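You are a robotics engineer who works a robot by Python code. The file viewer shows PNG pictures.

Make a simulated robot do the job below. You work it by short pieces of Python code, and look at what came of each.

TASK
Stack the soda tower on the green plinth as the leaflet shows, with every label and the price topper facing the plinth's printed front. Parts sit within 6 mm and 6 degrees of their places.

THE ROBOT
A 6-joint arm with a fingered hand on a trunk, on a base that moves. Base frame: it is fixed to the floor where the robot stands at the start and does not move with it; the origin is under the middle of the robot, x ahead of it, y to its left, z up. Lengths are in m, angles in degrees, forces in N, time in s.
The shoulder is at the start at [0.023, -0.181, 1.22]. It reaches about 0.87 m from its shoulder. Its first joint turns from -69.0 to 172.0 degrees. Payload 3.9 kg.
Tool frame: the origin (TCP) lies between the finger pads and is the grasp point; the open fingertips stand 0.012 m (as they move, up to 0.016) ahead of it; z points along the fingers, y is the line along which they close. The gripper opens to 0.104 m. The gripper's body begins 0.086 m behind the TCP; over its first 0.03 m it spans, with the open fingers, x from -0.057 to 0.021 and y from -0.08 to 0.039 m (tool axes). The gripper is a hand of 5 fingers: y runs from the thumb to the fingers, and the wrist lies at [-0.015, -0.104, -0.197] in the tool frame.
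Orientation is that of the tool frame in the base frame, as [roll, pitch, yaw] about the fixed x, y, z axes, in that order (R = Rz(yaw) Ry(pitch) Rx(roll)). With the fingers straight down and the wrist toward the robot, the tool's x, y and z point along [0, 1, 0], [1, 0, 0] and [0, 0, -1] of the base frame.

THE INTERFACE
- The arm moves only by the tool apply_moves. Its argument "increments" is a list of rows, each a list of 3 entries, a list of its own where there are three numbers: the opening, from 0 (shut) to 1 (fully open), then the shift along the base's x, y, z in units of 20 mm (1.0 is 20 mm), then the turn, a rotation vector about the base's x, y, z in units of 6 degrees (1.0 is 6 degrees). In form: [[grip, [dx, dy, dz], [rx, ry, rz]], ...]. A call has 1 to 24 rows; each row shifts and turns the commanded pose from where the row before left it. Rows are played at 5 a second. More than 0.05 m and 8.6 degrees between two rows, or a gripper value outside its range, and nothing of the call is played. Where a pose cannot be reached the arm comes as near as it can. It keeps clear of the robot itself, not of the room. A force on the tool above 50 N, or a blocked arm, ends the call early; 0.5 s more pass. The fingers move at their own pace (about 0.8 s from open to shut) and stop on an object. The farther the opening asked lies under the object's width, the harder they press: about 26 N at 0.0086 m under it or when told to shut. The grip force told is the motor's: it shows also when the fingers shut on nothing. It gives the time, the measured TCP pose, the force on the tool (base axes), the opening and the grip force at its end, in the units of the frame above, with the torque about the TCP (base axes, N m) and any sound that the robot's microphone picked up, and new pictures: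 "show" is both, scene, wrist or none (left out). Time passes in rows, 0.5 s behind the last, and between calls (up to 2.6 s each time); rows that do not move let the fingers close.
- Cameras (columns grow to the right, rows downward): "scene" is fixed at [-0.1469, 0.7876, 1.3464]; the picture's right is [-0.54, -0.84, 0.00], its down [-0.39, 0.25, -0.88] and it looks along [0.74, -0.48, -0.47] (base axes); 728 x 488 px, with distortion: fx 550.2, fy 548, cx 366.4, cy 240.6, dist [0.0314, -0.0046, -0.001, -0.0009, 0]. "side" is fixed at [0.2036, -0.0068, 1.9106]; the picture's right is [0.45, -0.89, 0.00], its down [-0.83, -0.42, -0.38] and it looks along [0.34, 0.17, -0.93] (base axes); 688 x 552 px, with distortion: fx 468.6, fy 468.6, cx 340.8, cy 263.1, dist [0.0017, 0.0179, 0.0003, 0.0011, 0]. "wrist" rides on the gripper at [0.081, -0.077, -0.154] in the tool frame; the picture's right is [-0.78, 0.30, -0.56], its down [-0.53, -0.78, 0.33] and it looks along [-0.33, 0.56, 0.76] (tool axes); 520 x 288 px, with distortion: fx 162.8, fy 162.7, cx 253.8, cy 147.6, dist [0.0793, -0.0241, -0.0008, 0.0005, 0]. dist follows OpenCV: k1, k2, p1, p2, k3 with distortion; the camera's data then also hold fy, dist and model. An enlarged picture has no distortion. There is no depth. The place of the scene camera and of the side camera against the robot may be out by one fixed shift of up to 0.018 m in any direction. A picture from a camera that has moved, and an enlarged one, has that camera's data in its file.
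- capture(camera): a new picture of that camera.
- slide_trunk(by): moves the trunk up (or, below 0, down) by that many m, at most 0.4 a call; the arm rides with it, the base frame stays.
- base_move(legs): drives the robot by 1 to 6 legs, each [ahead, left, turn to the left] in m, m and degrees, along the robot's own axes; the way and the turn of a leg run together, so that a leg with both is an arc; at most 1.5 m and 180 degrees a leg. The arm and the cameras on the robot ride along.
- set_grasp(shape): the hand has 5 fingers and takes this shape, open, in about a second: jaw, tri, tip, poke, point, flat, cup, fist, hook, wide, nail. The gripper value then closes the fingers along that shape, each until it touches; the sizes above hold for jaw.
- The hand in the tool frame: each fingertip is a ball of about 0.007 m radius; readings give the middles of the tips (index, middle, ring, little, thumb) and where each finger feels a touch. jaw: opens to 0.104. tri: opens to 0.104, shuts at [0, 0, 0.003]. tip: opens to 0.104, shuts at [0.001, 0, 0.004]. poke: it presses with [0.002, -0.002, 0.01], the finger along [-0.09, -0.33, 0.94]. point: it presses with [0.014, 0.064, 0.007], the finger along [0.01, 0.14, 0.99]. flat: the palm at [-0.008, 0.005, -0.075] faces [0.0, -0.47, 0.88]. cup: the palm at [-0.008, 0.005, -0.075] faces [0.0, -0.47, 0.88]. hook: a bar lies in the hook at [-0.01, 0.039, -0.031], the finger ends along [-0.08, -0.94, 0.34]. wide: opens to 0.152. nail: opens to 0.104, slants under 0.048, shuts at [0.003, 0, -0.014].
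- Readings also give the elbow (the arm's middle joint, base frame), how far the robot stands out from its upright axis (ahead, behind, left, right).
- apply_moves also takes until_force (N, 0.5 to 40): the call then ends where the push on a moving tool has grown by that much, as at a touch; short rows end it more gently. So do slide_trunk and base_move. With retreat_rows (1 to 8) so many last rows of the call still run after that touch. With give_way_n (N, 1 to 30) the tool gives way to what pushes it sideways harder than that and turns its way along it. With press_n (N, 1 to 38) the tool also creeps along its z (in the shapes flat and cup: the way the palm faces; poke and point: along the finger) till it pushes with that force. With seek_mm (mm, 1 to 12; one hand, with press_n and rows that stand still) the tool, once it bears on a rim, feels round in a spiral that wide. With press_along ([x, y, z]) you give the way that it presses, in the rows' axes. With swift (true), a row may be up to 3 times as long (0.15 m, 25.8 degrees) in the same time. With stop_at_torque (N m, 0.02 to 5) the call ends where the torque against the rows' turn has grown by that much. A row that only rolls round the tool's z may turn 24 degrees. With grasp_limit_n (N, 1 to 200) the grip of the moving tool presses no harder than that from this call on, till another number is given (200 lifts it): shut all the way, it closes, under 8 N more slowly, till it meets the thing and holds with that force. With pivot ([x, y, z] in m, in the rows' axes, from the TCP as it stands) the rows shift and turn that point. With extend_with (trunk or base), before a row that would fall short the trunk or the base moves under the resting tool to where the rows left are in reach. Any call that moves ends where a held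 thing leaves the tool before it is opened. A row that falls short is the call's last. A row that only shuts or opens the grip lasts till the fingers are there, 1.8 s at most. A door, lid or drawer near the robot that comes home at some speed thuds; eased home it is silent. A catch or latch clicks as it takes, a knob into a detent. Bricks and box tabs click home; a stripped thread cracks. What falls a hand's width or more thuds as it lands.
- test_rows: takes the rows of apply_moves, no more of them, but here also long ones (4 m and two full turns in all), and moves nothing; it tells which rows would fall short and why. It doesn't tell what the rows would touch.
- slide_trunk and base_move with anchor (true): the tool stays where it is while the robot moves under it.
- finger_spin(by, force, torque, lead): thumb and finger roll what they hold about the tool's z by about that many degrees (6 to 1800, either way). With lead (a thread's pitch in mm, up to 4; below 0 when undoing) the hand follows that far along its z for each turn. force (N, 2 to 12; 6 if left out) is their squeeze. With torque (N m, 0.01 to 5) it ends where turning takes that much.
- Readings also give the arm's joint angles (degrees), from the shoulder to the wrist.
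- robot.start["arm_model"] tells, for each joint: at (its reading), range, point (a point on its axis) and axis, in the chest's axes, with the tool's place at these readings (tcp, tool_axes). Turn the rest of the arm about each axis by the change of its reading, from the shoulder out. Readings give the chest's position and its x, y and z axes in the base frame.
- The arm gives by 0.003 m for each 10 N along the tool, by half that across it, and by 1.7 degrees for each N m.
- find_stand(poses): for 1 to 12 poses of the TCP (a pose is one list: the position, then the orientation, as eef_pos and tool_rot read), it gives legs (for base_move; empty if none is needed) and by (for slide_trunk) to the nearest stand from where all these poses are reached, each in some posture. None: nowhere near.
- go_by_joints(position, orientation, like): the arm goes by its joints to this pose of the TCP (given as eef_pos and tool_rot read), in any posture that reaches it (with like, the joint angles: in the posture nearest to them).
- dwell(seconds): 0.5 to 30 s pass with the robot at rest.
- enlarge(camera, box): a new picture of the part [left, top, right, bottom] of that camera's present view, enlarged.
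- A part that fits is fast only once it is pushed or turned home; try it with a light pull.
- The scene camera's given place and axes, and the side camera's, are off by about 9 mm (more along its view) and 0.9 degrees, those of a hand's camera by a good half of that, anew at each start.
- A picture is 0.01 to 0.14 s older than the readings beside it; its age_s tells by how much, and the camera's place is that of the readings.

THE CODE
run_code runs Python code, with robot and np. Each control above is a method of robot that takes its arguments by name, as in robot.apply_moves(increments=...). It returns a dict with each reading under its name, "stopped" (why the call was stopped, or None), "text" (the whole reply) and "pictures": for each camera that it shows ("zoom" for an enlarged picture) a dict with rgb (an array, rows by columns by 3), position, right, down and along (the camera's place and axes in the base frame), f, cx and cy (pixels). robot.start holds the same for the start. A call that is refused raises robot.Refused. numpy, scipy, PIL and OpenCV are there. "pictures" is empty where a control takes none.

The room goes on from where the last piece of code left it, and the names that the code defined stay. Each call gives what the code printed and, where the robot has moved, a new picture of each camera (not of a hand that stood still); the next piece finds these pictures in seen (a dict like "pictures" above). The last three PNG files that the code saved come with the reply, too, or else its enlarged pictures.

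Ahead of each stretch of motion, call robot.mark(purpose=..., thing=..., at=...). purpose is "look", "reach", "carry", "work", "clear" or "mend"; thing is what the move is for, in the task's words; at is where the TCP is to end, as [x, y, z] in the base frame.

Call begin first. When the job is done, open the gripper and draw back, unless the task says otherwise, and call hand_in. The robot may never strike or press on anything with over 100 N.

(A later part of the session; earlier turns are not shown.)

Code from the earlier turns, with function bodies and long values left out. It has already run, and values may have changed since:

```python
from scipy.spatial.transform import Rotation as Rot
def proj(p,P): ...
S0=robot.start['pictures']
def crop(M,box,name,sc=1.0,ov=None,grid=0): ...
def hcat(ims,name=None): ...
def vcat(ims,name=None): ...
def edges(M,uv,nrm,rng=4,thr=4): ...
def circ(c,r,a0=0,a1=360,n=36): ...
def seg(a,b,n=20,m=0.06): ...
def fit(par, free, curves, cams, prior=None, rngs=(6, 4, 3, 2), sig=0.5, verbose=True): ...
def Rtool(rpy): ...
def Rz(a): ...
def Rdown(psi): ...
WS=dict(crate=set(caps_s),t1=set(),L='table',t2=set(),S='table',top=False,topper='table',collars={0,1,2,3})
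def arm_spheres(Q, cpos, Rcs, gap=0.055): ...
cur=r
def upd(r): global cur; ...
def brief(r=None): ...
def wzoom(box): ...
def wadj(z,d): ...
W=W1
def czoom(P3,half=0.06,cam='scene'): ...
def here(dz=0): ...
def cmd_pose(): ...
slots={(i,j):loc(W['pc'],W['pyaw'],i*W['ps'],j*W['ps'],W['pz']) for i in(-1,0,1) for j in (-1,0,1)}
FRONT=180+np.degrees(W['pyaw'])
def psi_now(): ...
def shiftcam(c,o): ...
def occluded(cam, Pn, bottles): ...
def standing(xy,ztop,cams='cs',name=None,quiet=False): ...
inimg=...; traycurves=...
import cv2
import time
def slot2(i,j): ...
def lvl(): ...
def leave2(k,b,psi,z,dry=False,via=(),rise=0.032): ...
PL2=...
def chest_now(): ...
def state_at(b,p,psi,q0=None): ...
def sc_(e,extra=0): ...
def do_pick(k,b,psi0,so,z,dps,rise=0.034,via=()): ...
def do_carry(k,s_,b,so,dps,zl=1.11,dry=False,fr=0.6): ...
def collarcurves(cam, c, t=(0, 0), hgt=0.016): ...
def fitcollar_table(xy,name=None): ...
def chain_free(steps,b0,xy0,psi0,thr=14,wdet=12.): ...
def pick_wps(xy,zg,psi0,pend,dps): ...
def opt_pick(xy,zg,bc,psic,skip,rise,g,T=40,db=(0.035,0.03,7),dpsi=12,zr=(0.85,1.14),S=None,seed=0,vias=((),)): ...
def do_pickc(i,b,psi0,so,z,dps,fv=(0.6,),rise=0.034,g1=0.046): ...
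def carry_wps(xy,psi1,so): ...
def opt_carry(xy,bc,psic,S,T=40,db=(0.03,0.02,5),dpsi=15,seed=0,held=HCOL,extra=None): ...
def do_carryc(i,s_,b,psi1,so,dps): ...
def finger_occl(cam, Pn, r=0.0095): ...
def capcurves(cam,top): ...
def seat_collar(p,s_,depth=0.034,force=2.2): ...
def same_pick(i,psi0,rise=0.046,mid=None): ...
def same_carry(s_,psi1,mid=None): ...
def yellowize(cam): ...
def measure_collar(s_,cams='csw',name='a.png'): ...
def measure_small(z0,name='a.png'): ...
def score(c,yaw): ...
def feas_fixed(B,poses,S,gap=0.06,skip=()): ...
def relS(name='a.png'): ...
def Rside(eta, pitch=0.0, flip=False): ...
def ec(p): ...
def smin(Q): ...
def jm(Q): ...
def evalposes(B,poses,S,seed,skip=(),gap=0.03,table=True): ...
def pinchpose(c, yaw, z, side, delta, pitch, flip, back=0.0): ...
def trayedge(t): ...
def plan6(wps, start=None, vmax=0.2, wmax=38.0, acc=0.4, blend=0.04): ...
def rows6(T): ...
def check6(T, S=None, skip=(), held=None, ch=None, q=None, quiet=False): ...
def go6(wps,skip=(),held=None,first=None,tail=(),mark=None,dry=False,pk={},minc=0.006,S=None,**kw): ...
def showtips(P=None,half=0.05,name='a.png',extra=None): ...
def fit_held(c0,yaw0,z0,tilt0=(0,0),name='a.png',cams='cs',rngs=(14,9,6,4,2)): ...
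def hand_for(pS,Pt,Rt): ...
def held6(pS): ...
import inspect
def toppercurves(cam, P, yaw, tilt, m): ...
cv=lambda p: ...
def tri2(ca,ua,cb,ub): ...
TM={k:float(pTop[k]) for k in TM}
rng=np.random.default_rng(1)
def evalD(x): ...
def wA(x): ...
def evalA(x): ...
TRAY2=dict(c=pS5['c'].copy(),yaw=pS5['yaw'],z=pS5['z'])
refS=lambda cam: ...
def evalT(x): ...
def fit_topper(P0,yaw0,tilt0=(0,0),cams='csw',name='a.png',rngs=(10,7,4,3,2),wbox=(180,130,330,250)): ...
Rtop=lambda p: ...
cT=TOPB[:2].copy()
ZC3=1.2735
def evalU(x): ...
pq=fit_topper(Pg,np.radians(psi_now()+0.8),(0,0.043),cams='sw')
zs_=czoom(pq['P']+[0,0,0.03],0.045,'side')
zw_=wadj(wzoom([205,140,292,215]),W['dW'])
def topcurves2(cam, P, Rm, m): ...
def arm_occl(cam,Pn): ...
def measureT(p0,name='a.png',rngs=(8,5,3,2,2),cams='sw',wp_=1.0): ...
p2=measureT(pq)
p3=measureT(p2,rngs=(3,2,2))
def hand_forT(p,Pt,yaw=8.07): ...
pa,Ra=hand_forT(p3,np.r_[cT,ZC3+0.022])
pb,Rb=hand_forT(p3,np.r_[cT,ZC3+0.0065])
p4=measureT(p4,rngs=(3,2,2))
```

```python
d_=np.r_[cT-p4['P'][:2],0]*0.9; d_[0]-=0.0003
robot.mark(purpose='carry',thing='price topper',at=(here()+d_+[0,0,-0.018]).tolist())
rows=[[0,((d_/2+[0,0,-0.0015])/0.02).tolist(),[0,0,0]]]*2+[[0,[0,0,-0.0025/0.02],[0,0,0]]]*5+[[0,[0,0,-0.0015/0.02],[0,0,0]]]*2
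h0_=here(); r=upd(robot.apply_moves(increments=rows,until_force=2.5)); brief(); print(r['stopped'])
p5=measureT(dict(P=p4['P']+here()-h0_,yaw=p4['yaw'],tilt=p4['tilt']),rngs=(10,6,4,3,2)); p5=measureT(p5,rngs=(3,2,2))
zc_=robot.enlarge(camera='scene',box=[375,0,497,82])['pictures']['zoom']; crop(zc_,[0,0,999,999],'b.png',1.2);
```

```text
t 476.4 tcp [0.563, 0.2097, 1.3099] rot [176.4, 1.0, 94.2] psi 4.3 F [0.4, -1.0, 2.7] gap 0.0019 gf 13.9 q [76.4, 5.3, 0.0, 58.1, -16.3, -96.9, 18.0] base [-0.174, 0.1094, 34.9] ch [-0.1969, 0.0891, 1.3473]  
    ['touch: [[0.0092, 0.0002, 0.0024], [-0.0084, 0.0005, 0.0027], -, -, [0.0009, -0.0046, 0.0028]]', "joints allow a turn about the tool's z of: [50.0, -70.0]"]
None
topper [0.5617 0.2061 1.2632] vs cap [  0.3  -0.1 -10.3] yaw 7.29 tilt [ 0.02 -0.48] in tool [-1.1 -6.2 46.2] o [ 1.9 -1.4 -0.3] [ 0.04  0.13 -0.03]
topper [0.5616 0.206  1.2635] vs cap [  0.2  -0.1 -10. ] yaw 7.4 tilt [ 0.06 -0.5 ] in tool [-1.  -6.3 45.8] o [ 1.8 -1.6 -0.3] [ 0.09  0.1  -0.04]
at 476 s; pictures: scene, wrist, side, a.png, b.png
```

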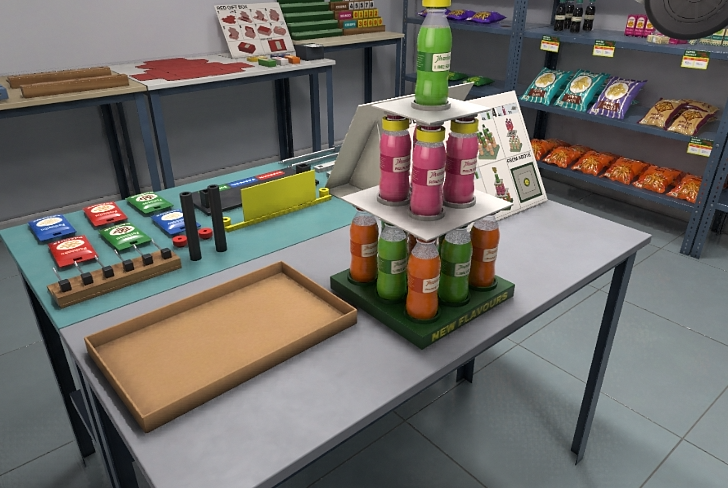

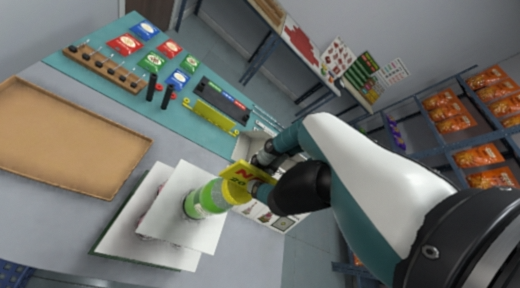

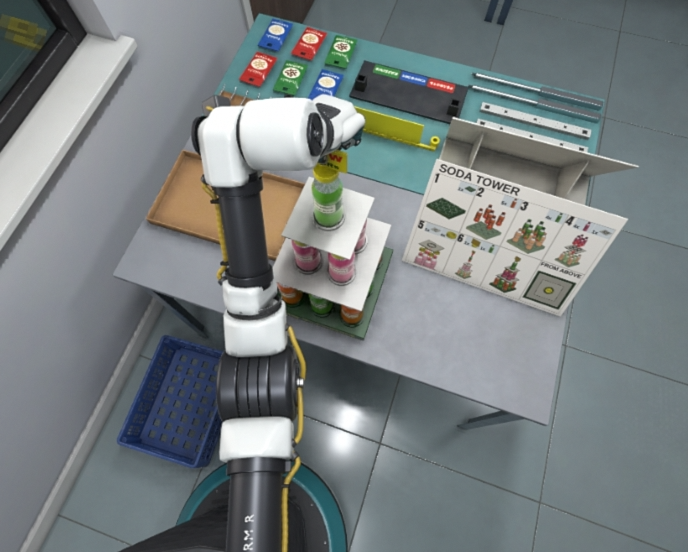

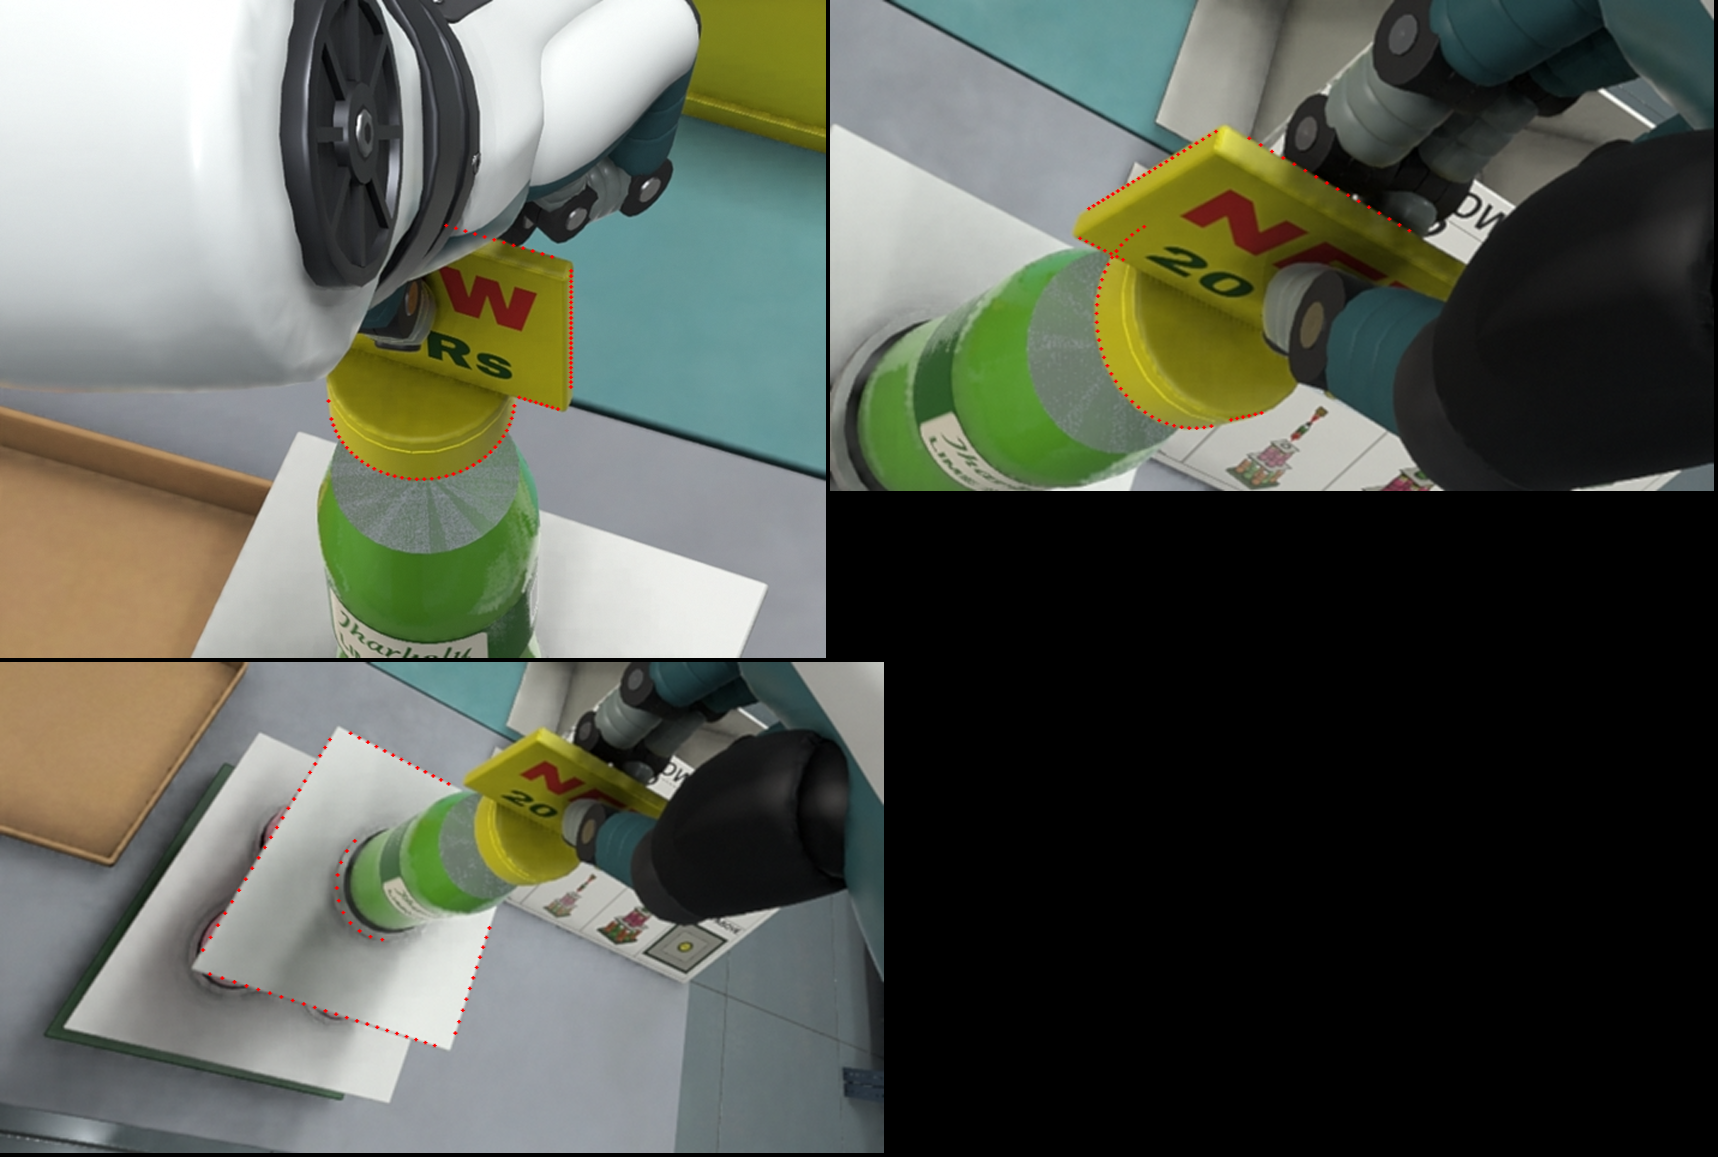

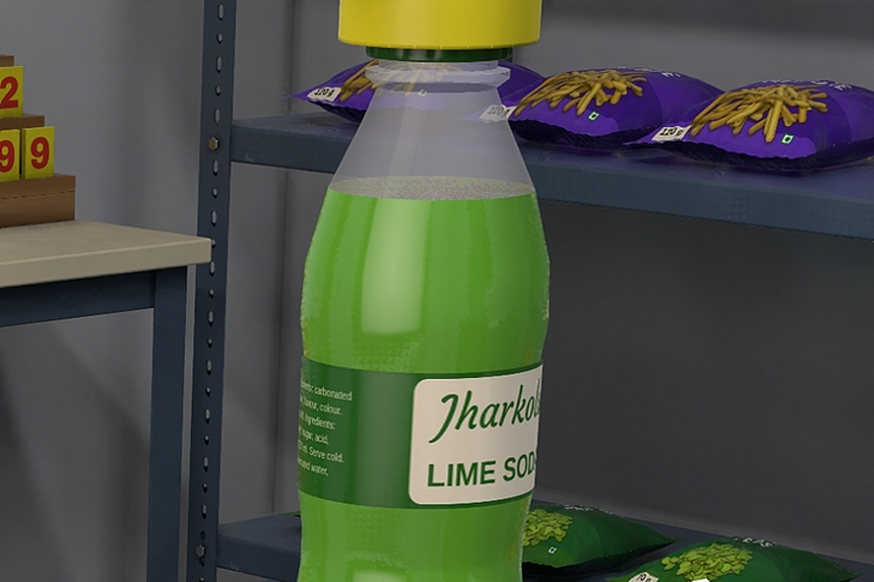

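```python
WS['topper']='tower'; Rn=Rtool(cur['tool_rot']); h=cmd_pose(); up_=-Rn[:,2]; print(h,here())
for pe_,ps_ in (([0.30,0.38,1.18],35),([0.33,0.40,1.15],40),([0.32,0.36,1.12],35),([0.36,0.42,1.2],35)):
    wpE=[dict(p=h+[0,0,0.045],R=Rn,g=0.03,b=0.012,v=0.1),dict(p=h+[-0.05,0.10,0.04],R=Rdown(15),g=0.045,b=0.05),dict(p=pe_,R=Rdown(ps_),g=0.104)]
    T=plan6(wpE,dict(p=h,R=Rn,g=0.03)); check6(T,WS,skip=('topper',)); check6(tuple(t[5:] for t in T),WS); print(T[0][:6].round(3).tolist())
```

```text
[0.5632 0.2082 1.3082] [0.563  0.2097 1.3099]
  rows 14 IK False qend [44, -23, 97, -33, -103, -4] {'arm': (0.054, 'top', 0, 31), 'tips': (0.023, 'top', 0, 2), 'trunk': 0.087, 'jm': 0, 'smin': 0.068, 'el': 0.073, 'dq': 9}
  rows 9 IK False qend [44, -23, 97, -33, -103, -4] {'arm': (0.04, 'topper', 0, 40), 'tips': (0.025, 'topper', 0, 1), 'trunk': 0.087, 'jm': 0, 'smin': 0.068, 'el': 0.073, 'dq': 9}
[[0.563, 0.208, 1.308], [0.563, 0.208, 1.318], [0.563, 0.208, 1.338], [0.559, 0.217, 1.353], [0.548, 0.24, 1.352], [0.53, 0.274, 1.35]]
  rows 15 IK False qend [45, -23, 89, -24, -97, -3] {'arm': (0.054, 'top', 0, 31), 'tips': (0.023, 'top', 0, 2), 'trunk': 0.092, 'jm': 0, 'smin': 0.069, 'el': 0.074, 'dq': 8}
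  rows 10 IK False qend [45, -23, 89, -24, -97, -3] {'arm': (0.036, 'topper', 0, 40), 'tips': (0.017, 'topper', 0, 1), 'trunk': 0.092, 'jm': 0, 'smin': 0.069, 'el': 0.074, 'dq': 8}
[[0.563, 0.208, 1.308], [0.563, 0.208, 1.317], [0.563, 0.208, 1.336], [0.561, 0.213, 1.352], [0.551, 0.233, 1.352], [0.536, 0.263, 1.35]]
  rows 15 IK False qend [37, -23, 97, -28, -96, -4] {'arm': (0.054, 'top', 0, 31), 'tips': (0.023, 'top', 0, 2), 'trunk': 0.063, 'jm': 0, 'smin': 0.069, 'el': 0.046, 'dq': 9}
  rows 10 IK False qend [37, -23, 97, -28, -96, -4] {'arm': (0.037, 'topper', 0, 40), 'tips': (0.021, 'topper', 0, 1), 'trunk': 0.063, 'jm': 0, 'smin': 0.069, 'el': 0.046, 'dq': 9}
[[0.563, 0.208, 1.308], [0.563, 0.208, 1.318], [0.563, 0.208, 1.337], [0.56, 0.215, 1.352], [0.549, 0.236, 1.352], [0.533, 0.268, 1.35]]
  rows 13 IK False qend [56, -23, 78, -23, -97, 5] {'arm': (0.054, 'top', 0, 31), 'tips': (0.023, 'top', 0, 2), 'trunk': 0.124, 'jm': 0, 'smin': 0.068, 'el': 0.107, 'dq': 7}
  rows 8 IK False qend [56, -23, 78, -23, -97, 5] {'arm': (0.04, 'topper', 0, 40), 'tips': (0.026, 'topper', 0, 1), 'trunk': 0.124, 'jm': 0, 'smin': 0.068, 'el': 0.107, 'dq': 7}
[[0.563, 0.208, 1.308], [0.563, 0.208, 1.318], [0.563, 0.208, 1.338], [0.559, 0.217, 1.353], [0.547, 0.24, 1.352], [0.53, 0.275, 1.349]]
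at 476 s; pictures: scene, wrist, side
```

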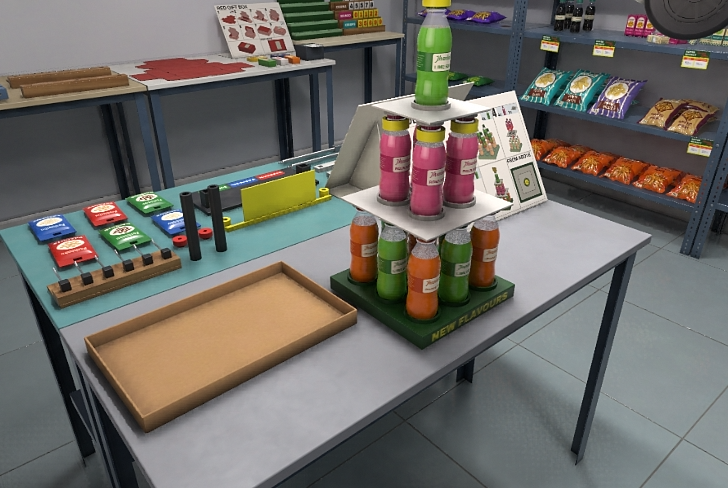

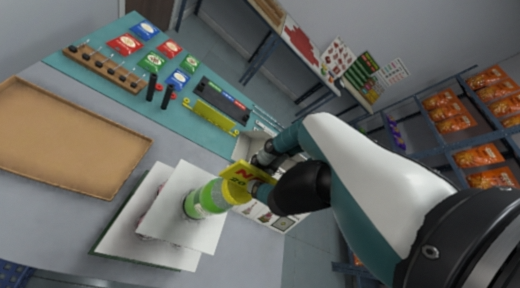

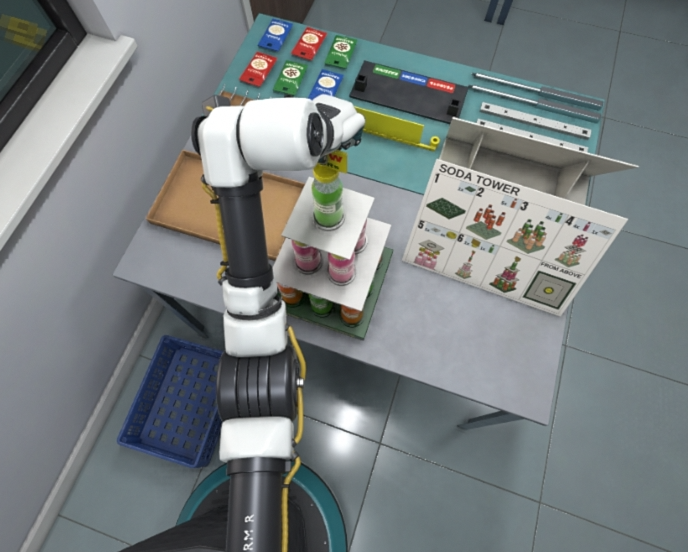

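```python
def Rpitch(psi,a): return Rz(psi)@Rot.from_euler('y',-a,degrees=True).as_matrix()@Rdown(0)
for pe_,ps_,a in (([0.36,0.22,1.27],20,25),([0.36,0.24,1.22],25,20),([0.34,0.20,1.25],20,30),([0.38,0.26,1.27],25,20)):
    wpE=[dict(p=h+[0,0,0.048],R=Rn,g=0.03,b=0.01,v=0.1),dict(p=h+[-0.08,0.02,0.045],R=Rpitch(10,5),g=0.04,b=0.04),dict(p=pe_,R=Rpitch(ps_,a),g=0.104)]
    T=plan6(wpE,dict(p=h,R=Rn,g=0.03)); check6(T,WS,skip=('topper',)); check6(tuple(t[3:] for t in T),WS); print(T[0][:7].round(3).tolist())
```

```text
rows 11 IK True qend [41, -18, 125, -30, -100, -6] {'arm': (0.054, 'top', 0, 31), 'tips': (0.023, 'top', 0, 2), 'trunk': 0.066, 'jm': 4, 'smin': 0.069, 'el': 0.067, 'dq': 14}
  rows 8 IK True qend [41, -18, 125, -30, -100, -6] {'arm': (0.034, 'topper', 6, 40), 'tips': (0.013, 'topper', 0, 2), 'trunk': 0.066, 'jm': 4, 'smin': 0.069, 'el': 0.067, 'dq': 14}
[[0.563, 0.208, 1.308], [0.563, 0.208, 1.317], [0.563, 0.208, 1.335], [0.561, 0.209, 1.353], [0.544, 0.213, 1.356], [0.514, 0.22, 1.354], [0.478, 0.226, 1.346]]
  rows 12 IK True qend [36, -17, 123, -24, -99, -5] {'arm': (0.054, 'top', 0, 31), 'tips': (0.023, 'top', 0, 2), 'trunk': 0.052, 'jm': 4, 'smin': 0.071, 'el': 0.048, 'dq': 12}
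  rows 9 IK True qend [36, -17, 123, -24, -99, -5] {'arm': (0.028, 'topper', 7, 40), 'tips': (0.013, 'topper', 0, 2), 'trunk': 0.052, 'jm': 4, 'smin': 0.071, 'el': 0.048, 'dq': 12}
[[0.563, 0.208, 1.308], [0.563, 0.208, 1.317], [0.563, 0.208, 1.335], [0.562, 0.209, 1.353], [0.545, 0.213, 1.356], [0.516, 0.22, 1.354], [0.482, 0.227, 1.344]]
  rows 11 IK True qend [32, -22, 134, -31, -94, -10] {'arm': (0.054, 'top', 0, 31), 'tips': (0.023, 'top', 0, 2), 'trunk': 0.027, 'jm': 1, 'smin': 0.061, 'el': 0.027, 'dq': 15}
  rows 8 IK True qend [32, -22, 134, -31, -94, -10] {'arm': (0.033, 'topper', 5, 40), 'tips': (0.015, 'topper', 0, 2), 'trunk': 0.027, 'jm': 1, 'smin': 0.061, 'el': 0.027, 'dq': 15}
[[0.563, 0.208, 1.308], [0.563, 0.208, 1.318], [0.563, 0.208, 1.338], [0.558, 0.209, 1.355], [0.537, 0.215, 1.355], [0.501, 0.223, 1.352], [0.464, 0.224, 1.338]]
  rows 10 IK True qend [46, -16, 115, -24, -102, -3] {'arm': (0.054, 'top', 0, 31), 'tips': (0.023, 'top', 0, 2), 'trunk': 0.091, 'jm': 4, 'smin': 0.072, 'el': 0.089, 'dq': 13}
  rows 7 IK True qend [46, -16, 115, -24, -102, -3] {'arm': (0.032, 'topper', 5, 40), 'tips': (0.015, 'topper', 0, 2), 'trunk': 0.091, 'jm': 4, 'smin': 0.072, 'el': 0.089, 'dq': 13}
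[[0.563, 0.208, 1.308], [0.563, 0.208, 1.318], [0.563, 0.208, 1.338], [0.559, 0.209, 1.355], [0.537, 0.215, 1.355], [0.502, 0.224, 1.352], [0.466, 0.234, 1.338]]
at 476 s; pictures: none, as the robot has not moved
```

```python
def wE(x): return [dict(p=h+[0,0,0.05],R=Rn,g=0.03,b=0.01,v=0.1),dict(p=h+[x[0],x[1],0.05+x[2]],R=Rpitch(x[3],x[4]),g=0.04,b=0.04),dict(p=x[5:8],R=Rpitch(x[8],x[9]),g=0.104)]
def evalE(x):
    T=plan6(wE(x),dict(p=h,R=Rn,g=0.03)); ok,Qs,o=check6(tuple(t[4:] for t in T),WS,quiet=True)
    if not ok: return None
    o['d']=np.linalg.norm(x[5:7]-cT); o['s']=min(o['jm'],o['smin']*350,o['arm'][0]*500,o['tips'][0]*900,o['trunk']*250,o['el']*300,o['d']*68,16)-0.15*len(T[0]); return o
x0=np.array([-0.07,0.02,0.0,10,14,0.35,0.22,1.33,20,40]); sg=np.array([0.015,0.02,0.008,6,5,0.02,0.04,0.03,10,8]); best=None; t0=time.time()
for it in range(500):
    x=(x0 if best is None else best[0])+sg*rng.normal(size=10)*(rng.random(10)<0.6)*(1 if it<250 else 0.5)*(it>0); x[2]=max(x[2],-0.003)
    e=evalE(x)
    if e and (best is None or e['s']>best[1]['s']): best=(x,e)
    if time.time()-t0>90: break
print(it,best[0].round(3),best[1]); xE=best[0]
T=plan6(wE(xE),dict(p=h,R=Rn,g=0.03)); check6(T,WS,skip=('topper',)); print(T[0].round(3).tolist(),T[2].round(3))
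```

```text
499 [-0.036  0.052  0.006 24.087 17.565  0.348  0.348  1.255 67.621 35.42 ] {'arm': (0.049, 'topper', 0, 37), 'tips': (0.019, 'topper', 0, 2), 'trunk': 0.07, 'jm': 17, 'smin': 0.075, 'el': 0.061, 'dq': 10, 'd': np.float64(0.25647249622226126), 's': 13.75}
  rows 14 IK True qend [37, -3, 120, 29, -89, -13] {'arm': (0.054, 'top', 0, 31), 'tips': (0.023, 'top', 0, 2), 'trunk': 0.07, 'jm': 17, 'smin': 0.071, 'el': 0.061, 'dq': 10}
[[0.563, 0.208, 1.308], [0.563, 0.208, 1.318], [0.563, 0.208, 1.338], [0.562, 0.21, 1.357], [0.555, 0.22, 1.36], [0.545, 0.235, 1.361], [0.533, 0.251, 1.362], [0.513, 0.266, 1.355], [0.486, 0.28, 1.339], [0.458, 0.294, 1.322], [0.429, 0.308, 1.304], [0.4, 0.322, 1.287], [0.373, 0.336, 1.27], [0.355, 0.345, 1.259], [0.348, 0.348, 1.255]] [0.03  0.03  0.03  0.03  0.032 0.035 0.039 0.045 0.055 0.065 0.075 0.085 0.095 0.102 0.104]
at 476 s; pictures: none, as the robot has not moved
```

```python
r=go6(wE(xE),skip=['topper'],first=0.03,mark=('clear','price topper'),grasp_limit_n=200)
print(cur['text'])
```

```text
rows 15 IK True qend [37, -3, 120, 29, -89, -13] {'arm': (0.054, 'top', 0, 31), 'tips': (0.023, 'top', 0, 2), 'trunk': 0.07, 'jm': 17, 'smin': 0.071, 'el': 0.061, 'dq': 10}
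t 480.8 tcp [0.348, 0.3473, 1.2554] rot [144.6, 0.0, 157.4] psi 67.4 F [0.4, 0.7, 0.0] gap 0.0981 gf 0.1 q [37.5, -4.0, 0.0, 120.1, 27.4, -89.4, -13.7] base [-0.174, 0.1094, 34.9] ch [-0.1995, 0.0901, 1.3457]  
    ["joints allow a turn about the tool's z of: [20.0, -80.0]"]
   err [ 0.0001 -0.001   0.0004] [-0.   0.  -0.2]
clock: 480.8
eef_pos: [0.348, 0.3473, 1.2554]
tool_rot: [144.6, 0.0, 157.4]
force: [0.4, 0.7, 0.0]
wrist_torque: [0.0, -0.01, 0.03]
finger_gap: 0.0981
grip_force: 0.1
shape: tri
fingertips: [[0.0087, 0.0586, 0.003], [-0.0079, 0.059, 0.0038], [-0.0252, -0.0069, -0.0543], [-0.0373, -0.0077, -0.0625], [-0.0002, -0.0599, 0.0014]]
joint angles: [37.5, -4.0, 0.0, 120.1, 27.4, -89.4, -13.7]
elbow: [0.107, 0.1126, 1.1032]
joints allow a turn about the tool's z of: [20.0, -80.0]
trunk travel left (down, up): [-0.449, 0.008]
robot x, y, heading: [-0.174, 0.1094, 34.9]
stands out: [0.626, 0.321, 0.295, 0.289]
chest position: [-0.1995, 0.0901, 1.3457]
chest axes: [[0.8207, 0.5713, -0.0015], [-0.5713, 0.8207, 0.0016], [0.0022, -0.0005, 1.0]]
at 481 s; pictures: scene, wrist, side
```

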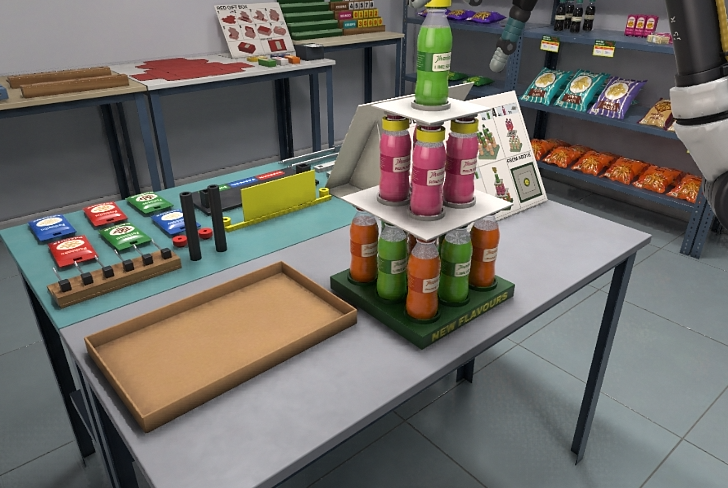

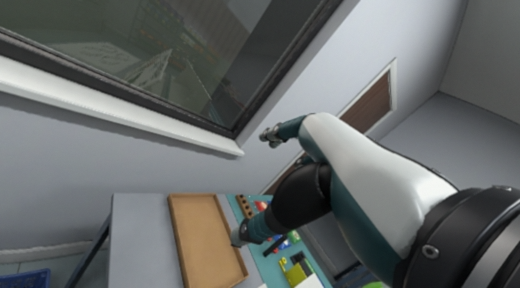

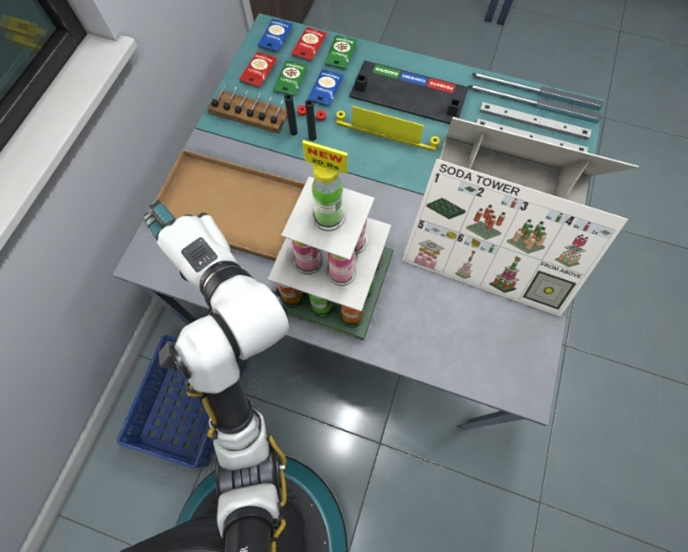

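```python
Vs=yellowize(czoom(p5['P']+[0,0,0.03],0.045,'side')); Vc=yellowize(czoom(p5['P'],0.045,'scene')); V=dict(s=Vs,c=Vc)
R0_=Rtop(p5); Lc={k_:[(x[0][m],x[1][m]) for x in topcurves2(c_,p5['P'],R0_,TM) for m in [inimg(c_,p5['P']+x[0]@R0_.T)] if m.any()] for k_,c_ in V.items()}
cv=lambda p:[(k_,p['P']+x[0]@Rtop(p).T,x[1]@Rtop(p).T) for k_ in Lc for x in Lc[k_]]
p=dict(P=p5['P'].copy(),yaw=p5['yaw'],tilt=np.zeros(2))
p,G=fit(p,['P','yaw','tilt'],cv,lambda p:V,lambda q:np.r_[(q['P']-p5['P'])/0.003,q['tilt']/0.02],rngs=(10,6,4,3,2),sig=0.7,verbose=False)
print('topper',p['P'].round(4),'from axis mm',((p['P'][:2]-W['pc'])*1000).round(1),'yaw-front',(np.degrees(p['yaw'])-8.07).round(1),'tilt',np.degrees(p['tilt']).round(1))
imT=hcat([crop(V[k_],[0,0,999,999],None,1.0,[(proj(V[k_],G[k_][0]),(255,0,0))]) for k_ in G],None)
print('top green'); t_=standing(W['pc'],1.2735,'cs')
pf=fit_held(TRAY2['c'],TRAY2['yaw'],TRAY2['z'],name=None,rngs=(4,2,2))
z1,z2,z3=lvl()
for s in sorted(WS['t2']): print('pink',s,end=' '); standing(slot2(*s)[:2],z2,'cs')
for s in sorted(WS['t1']): print('t1',s,end=' '); standing(slots[s][:2],z1,'cs')
a=robot.enlarge(camera='scene',box=[300,0,560,360])['pictures']['zoom']['rgb']; b=robot.enlarge(camera='side',box=[250,130,410,345])['pictures']['zoom']['rgb']
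up=lambda im,H:cv2.resize(im,(int(im.shape[1]*H/im.shape[0]),H),interpolation=cv2.INTER_CUBIC)
vcat([hcat([up(a,900),up(b,900)]),imT],'a.png')
hcat([vcat([S0['scene']['rgb'],robot.capture(camera='scene')['pictures']['scene']['rgb']]),vcat([S0['side']['rgb'],robot.capture(camera='side')['pictures']['side']['rgb']])],'b.png');
```

```text
topper [0.5621 0.2062 1.2617] from axis mm [ 2.7 -0.2] yaw-front -0.8 tilt [ 0.2 -0.4]
top green
standing [0.5612 0.2062 1.2733] off mm [ 1.8 -0.3 -0.2] label {'cL': -0.1, 'sR': 0.7}
tray [0.5607 0.2069 1.1113] yaw 6.3 tilt [-0.06 -0.24] in tool [-250.3 -122.5   89.7]
pink (-1, -1) standing [0.5262 0.1623 1.107 ] off mm [-0.  -0.5 -0.7] label {'cL': -0.1, 'sR': 0.4}
pink (-1, 1) standing [0.5167 0.2401 1.1071] off mm [ 0.8 -0.1 -0.6] label {'cL': -0.6, 'sR': 0.7}
pink (1, -1) standing [0.6036 0.1738 1.1079] off mm [0.1 0.7 0.2] label {'sR': -5.6}
pink (1, 1) standing [0.5929 0.252  1.1078] off mm [-0.4  1.5  0.1] label {'cL': -1.1, 'sR': -11.1}
t1 (-1, -1) standing [0.4943 0.1189 0.9409] off mm [ 1.2  0.6 -1.1] label {'cL': -0.3, 'sR': 0.2}
t1 (-1, 0) standing [0.4816 0.196  0.9413] off mm [-0.6  0.4 -0.7] label {'cL': -0.8, 'sR': 0.2}
t1 (-1, 1) standing [0.4709 0.2746 0.9413] off mm [-0.3  1.8 -0.8] label {'cL': 1.7, 'sR': 3.2}
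t1 (0, -1) standing [0.5736 0.1315 0.9422] off mm [3.2 2.3 0.2] label {}
t1 (0, 0) standing [0.5636 0.2066 0.9422] off mm [4.2 0.1 0.2] label {}
t1 (0, 1) standing [0.5467 0.285  0.9421] off mm [-1.8  1.3  0. ] label {'cL': 2.4}
t1 (1, -1) standing [0.6468 0.1407 0.942 ] off mm [-0.8  0.5 -0.1] label {'sL': -2.1}
t1 (1, 0) standing [0.6383 0.2159 0.9417] off mm [ 1.6 -1.5 -0.3] label {}
t1 (1, 1) standing [0.6241 0.2946 0.9418] off mm [-1.6 -0.  -0.2] label {}
at 498 s; pictures: b.png
```

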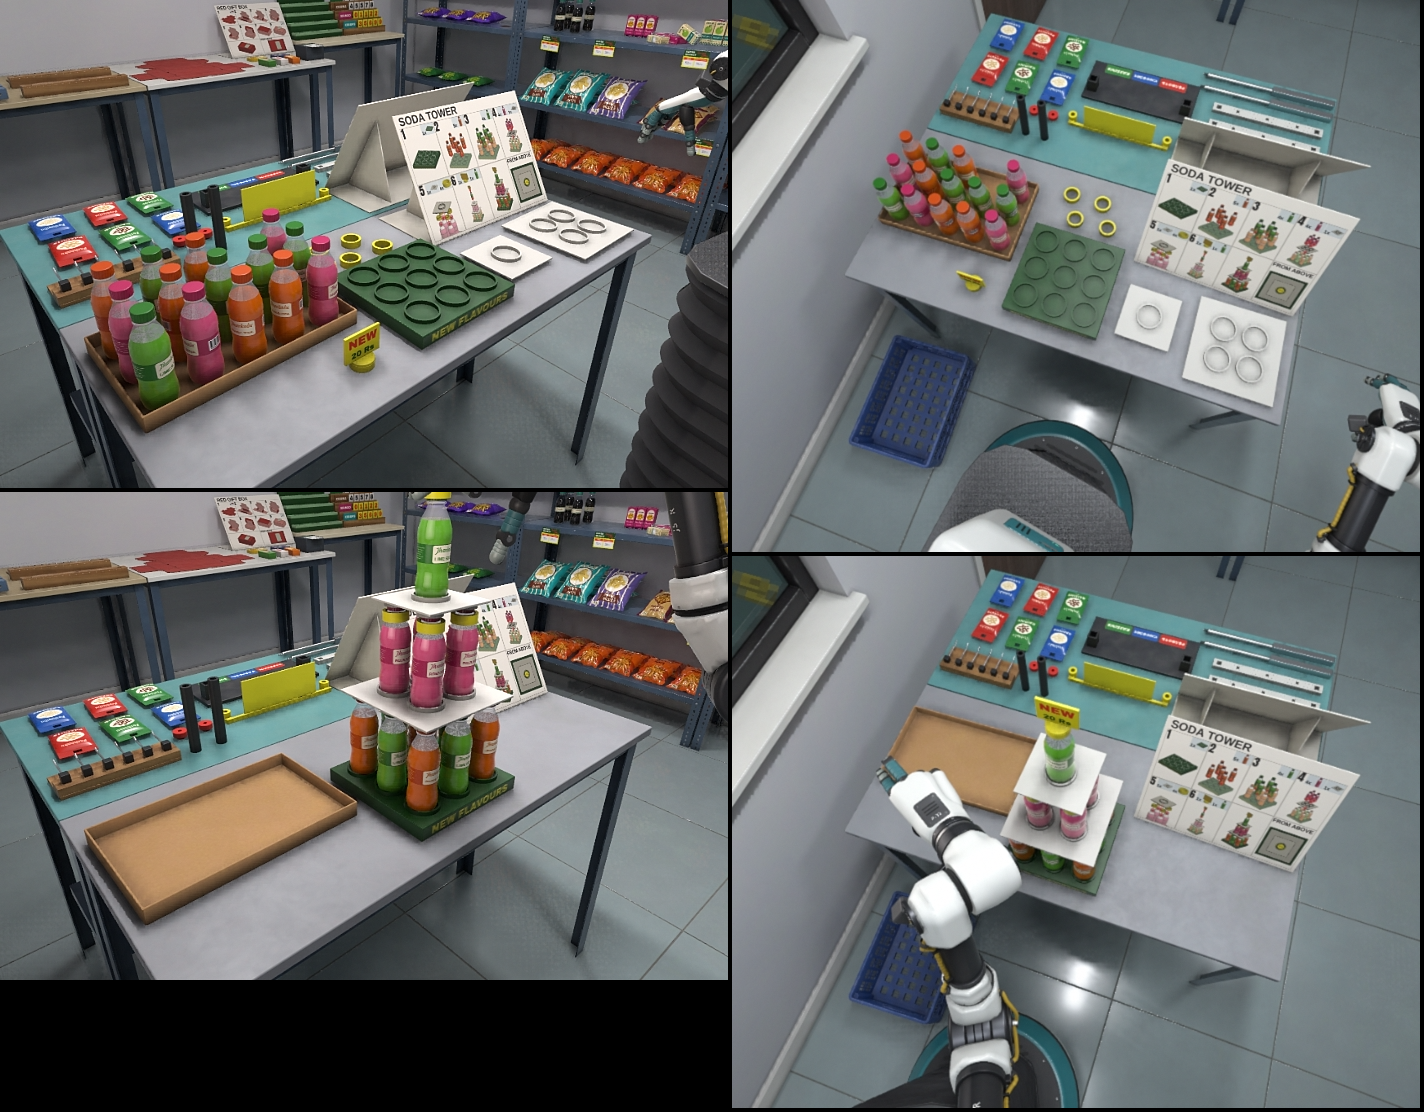

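View /tmp/a.png

```text
The path /tmp/a.png does not exist. Please provide a valid path.
```

```python
ims=[]
for s in ((1,-1),(1,1)):
    tp=np.r_[PL2[s][:2],1.1077]
    for cam in ('side','scene'):
        c_=czoom(tp-[0,0,0.08],0.06,cam); ov=[]
        for a in (FRONT-50,FRONT+50):
            ov.append((proj(c_,np.array([tp+[0.0262*np.cos(np.radians(a)),0.0262*np.sin(np.radians(a)),-d] for d in np.linspace(0.079,0.103,6)])),(0,255,255)))
        ims.append(crop(c_,[0,0,999,999],None,1.0,ov))
vcat([hcat(ims[:2]),hcat(ims[2:])],'c.png')
vcat([hcat([up(a_,900) for a_ in (robot.enlarge(camera='scene',box=[300,0,560,360])['pictures']['zoom']['rgb'],b)]),imT],'d.png');
```

```text
at 501 s; pictures: c.png
```

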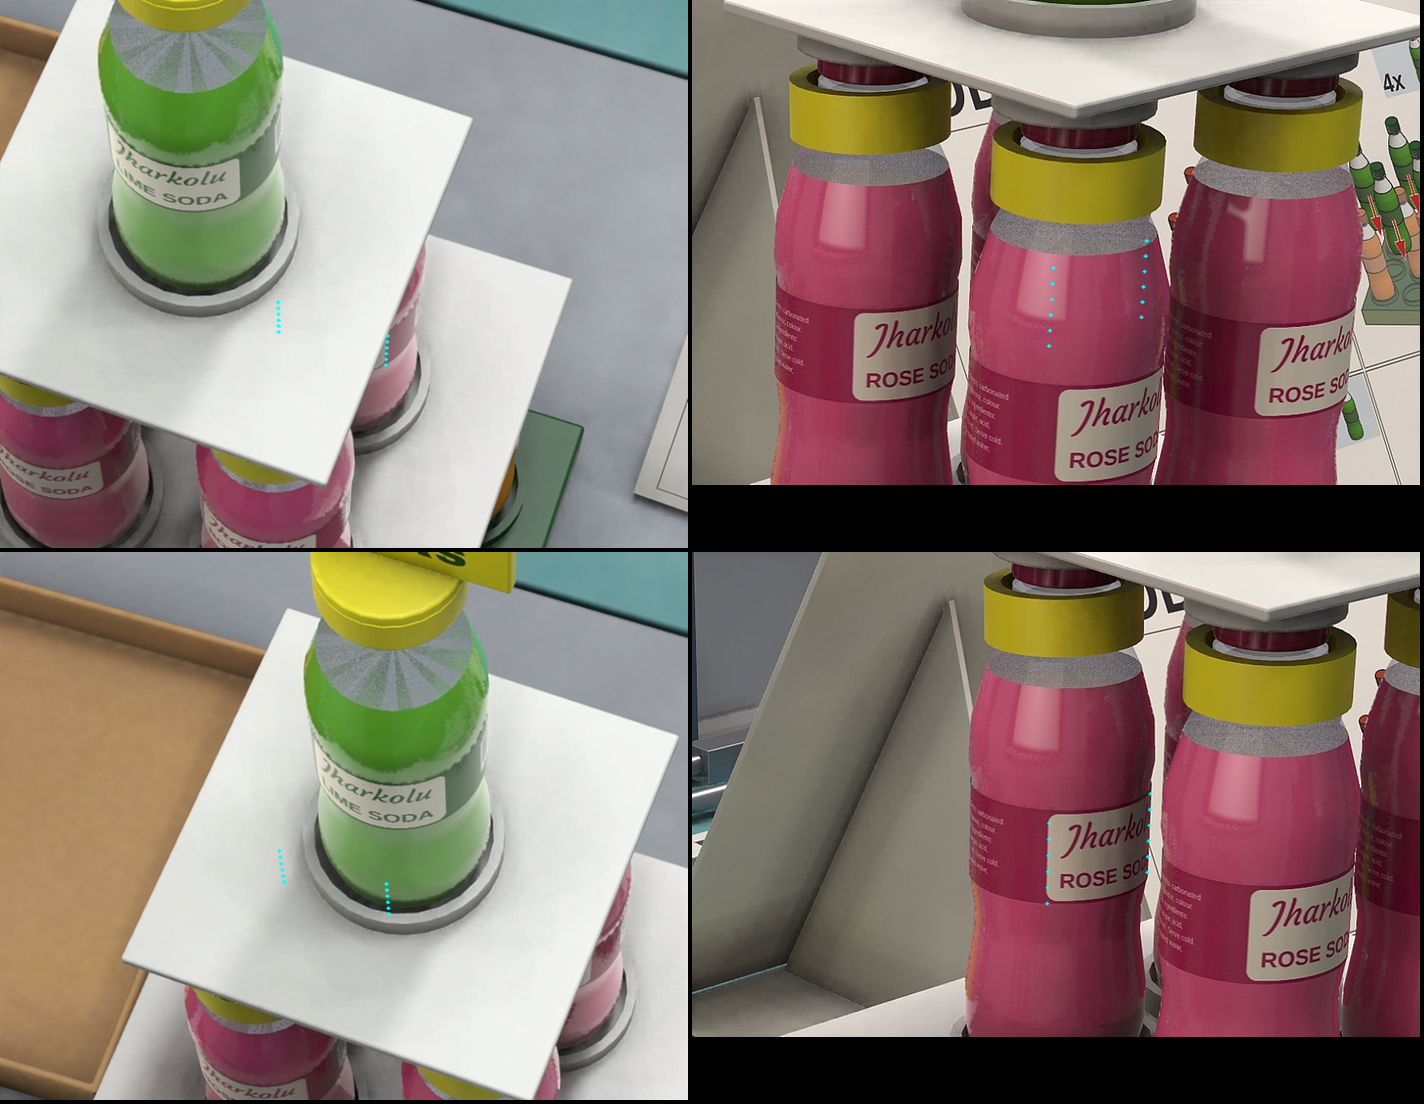

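Request:
hand_in()

```text
Handed in.
```

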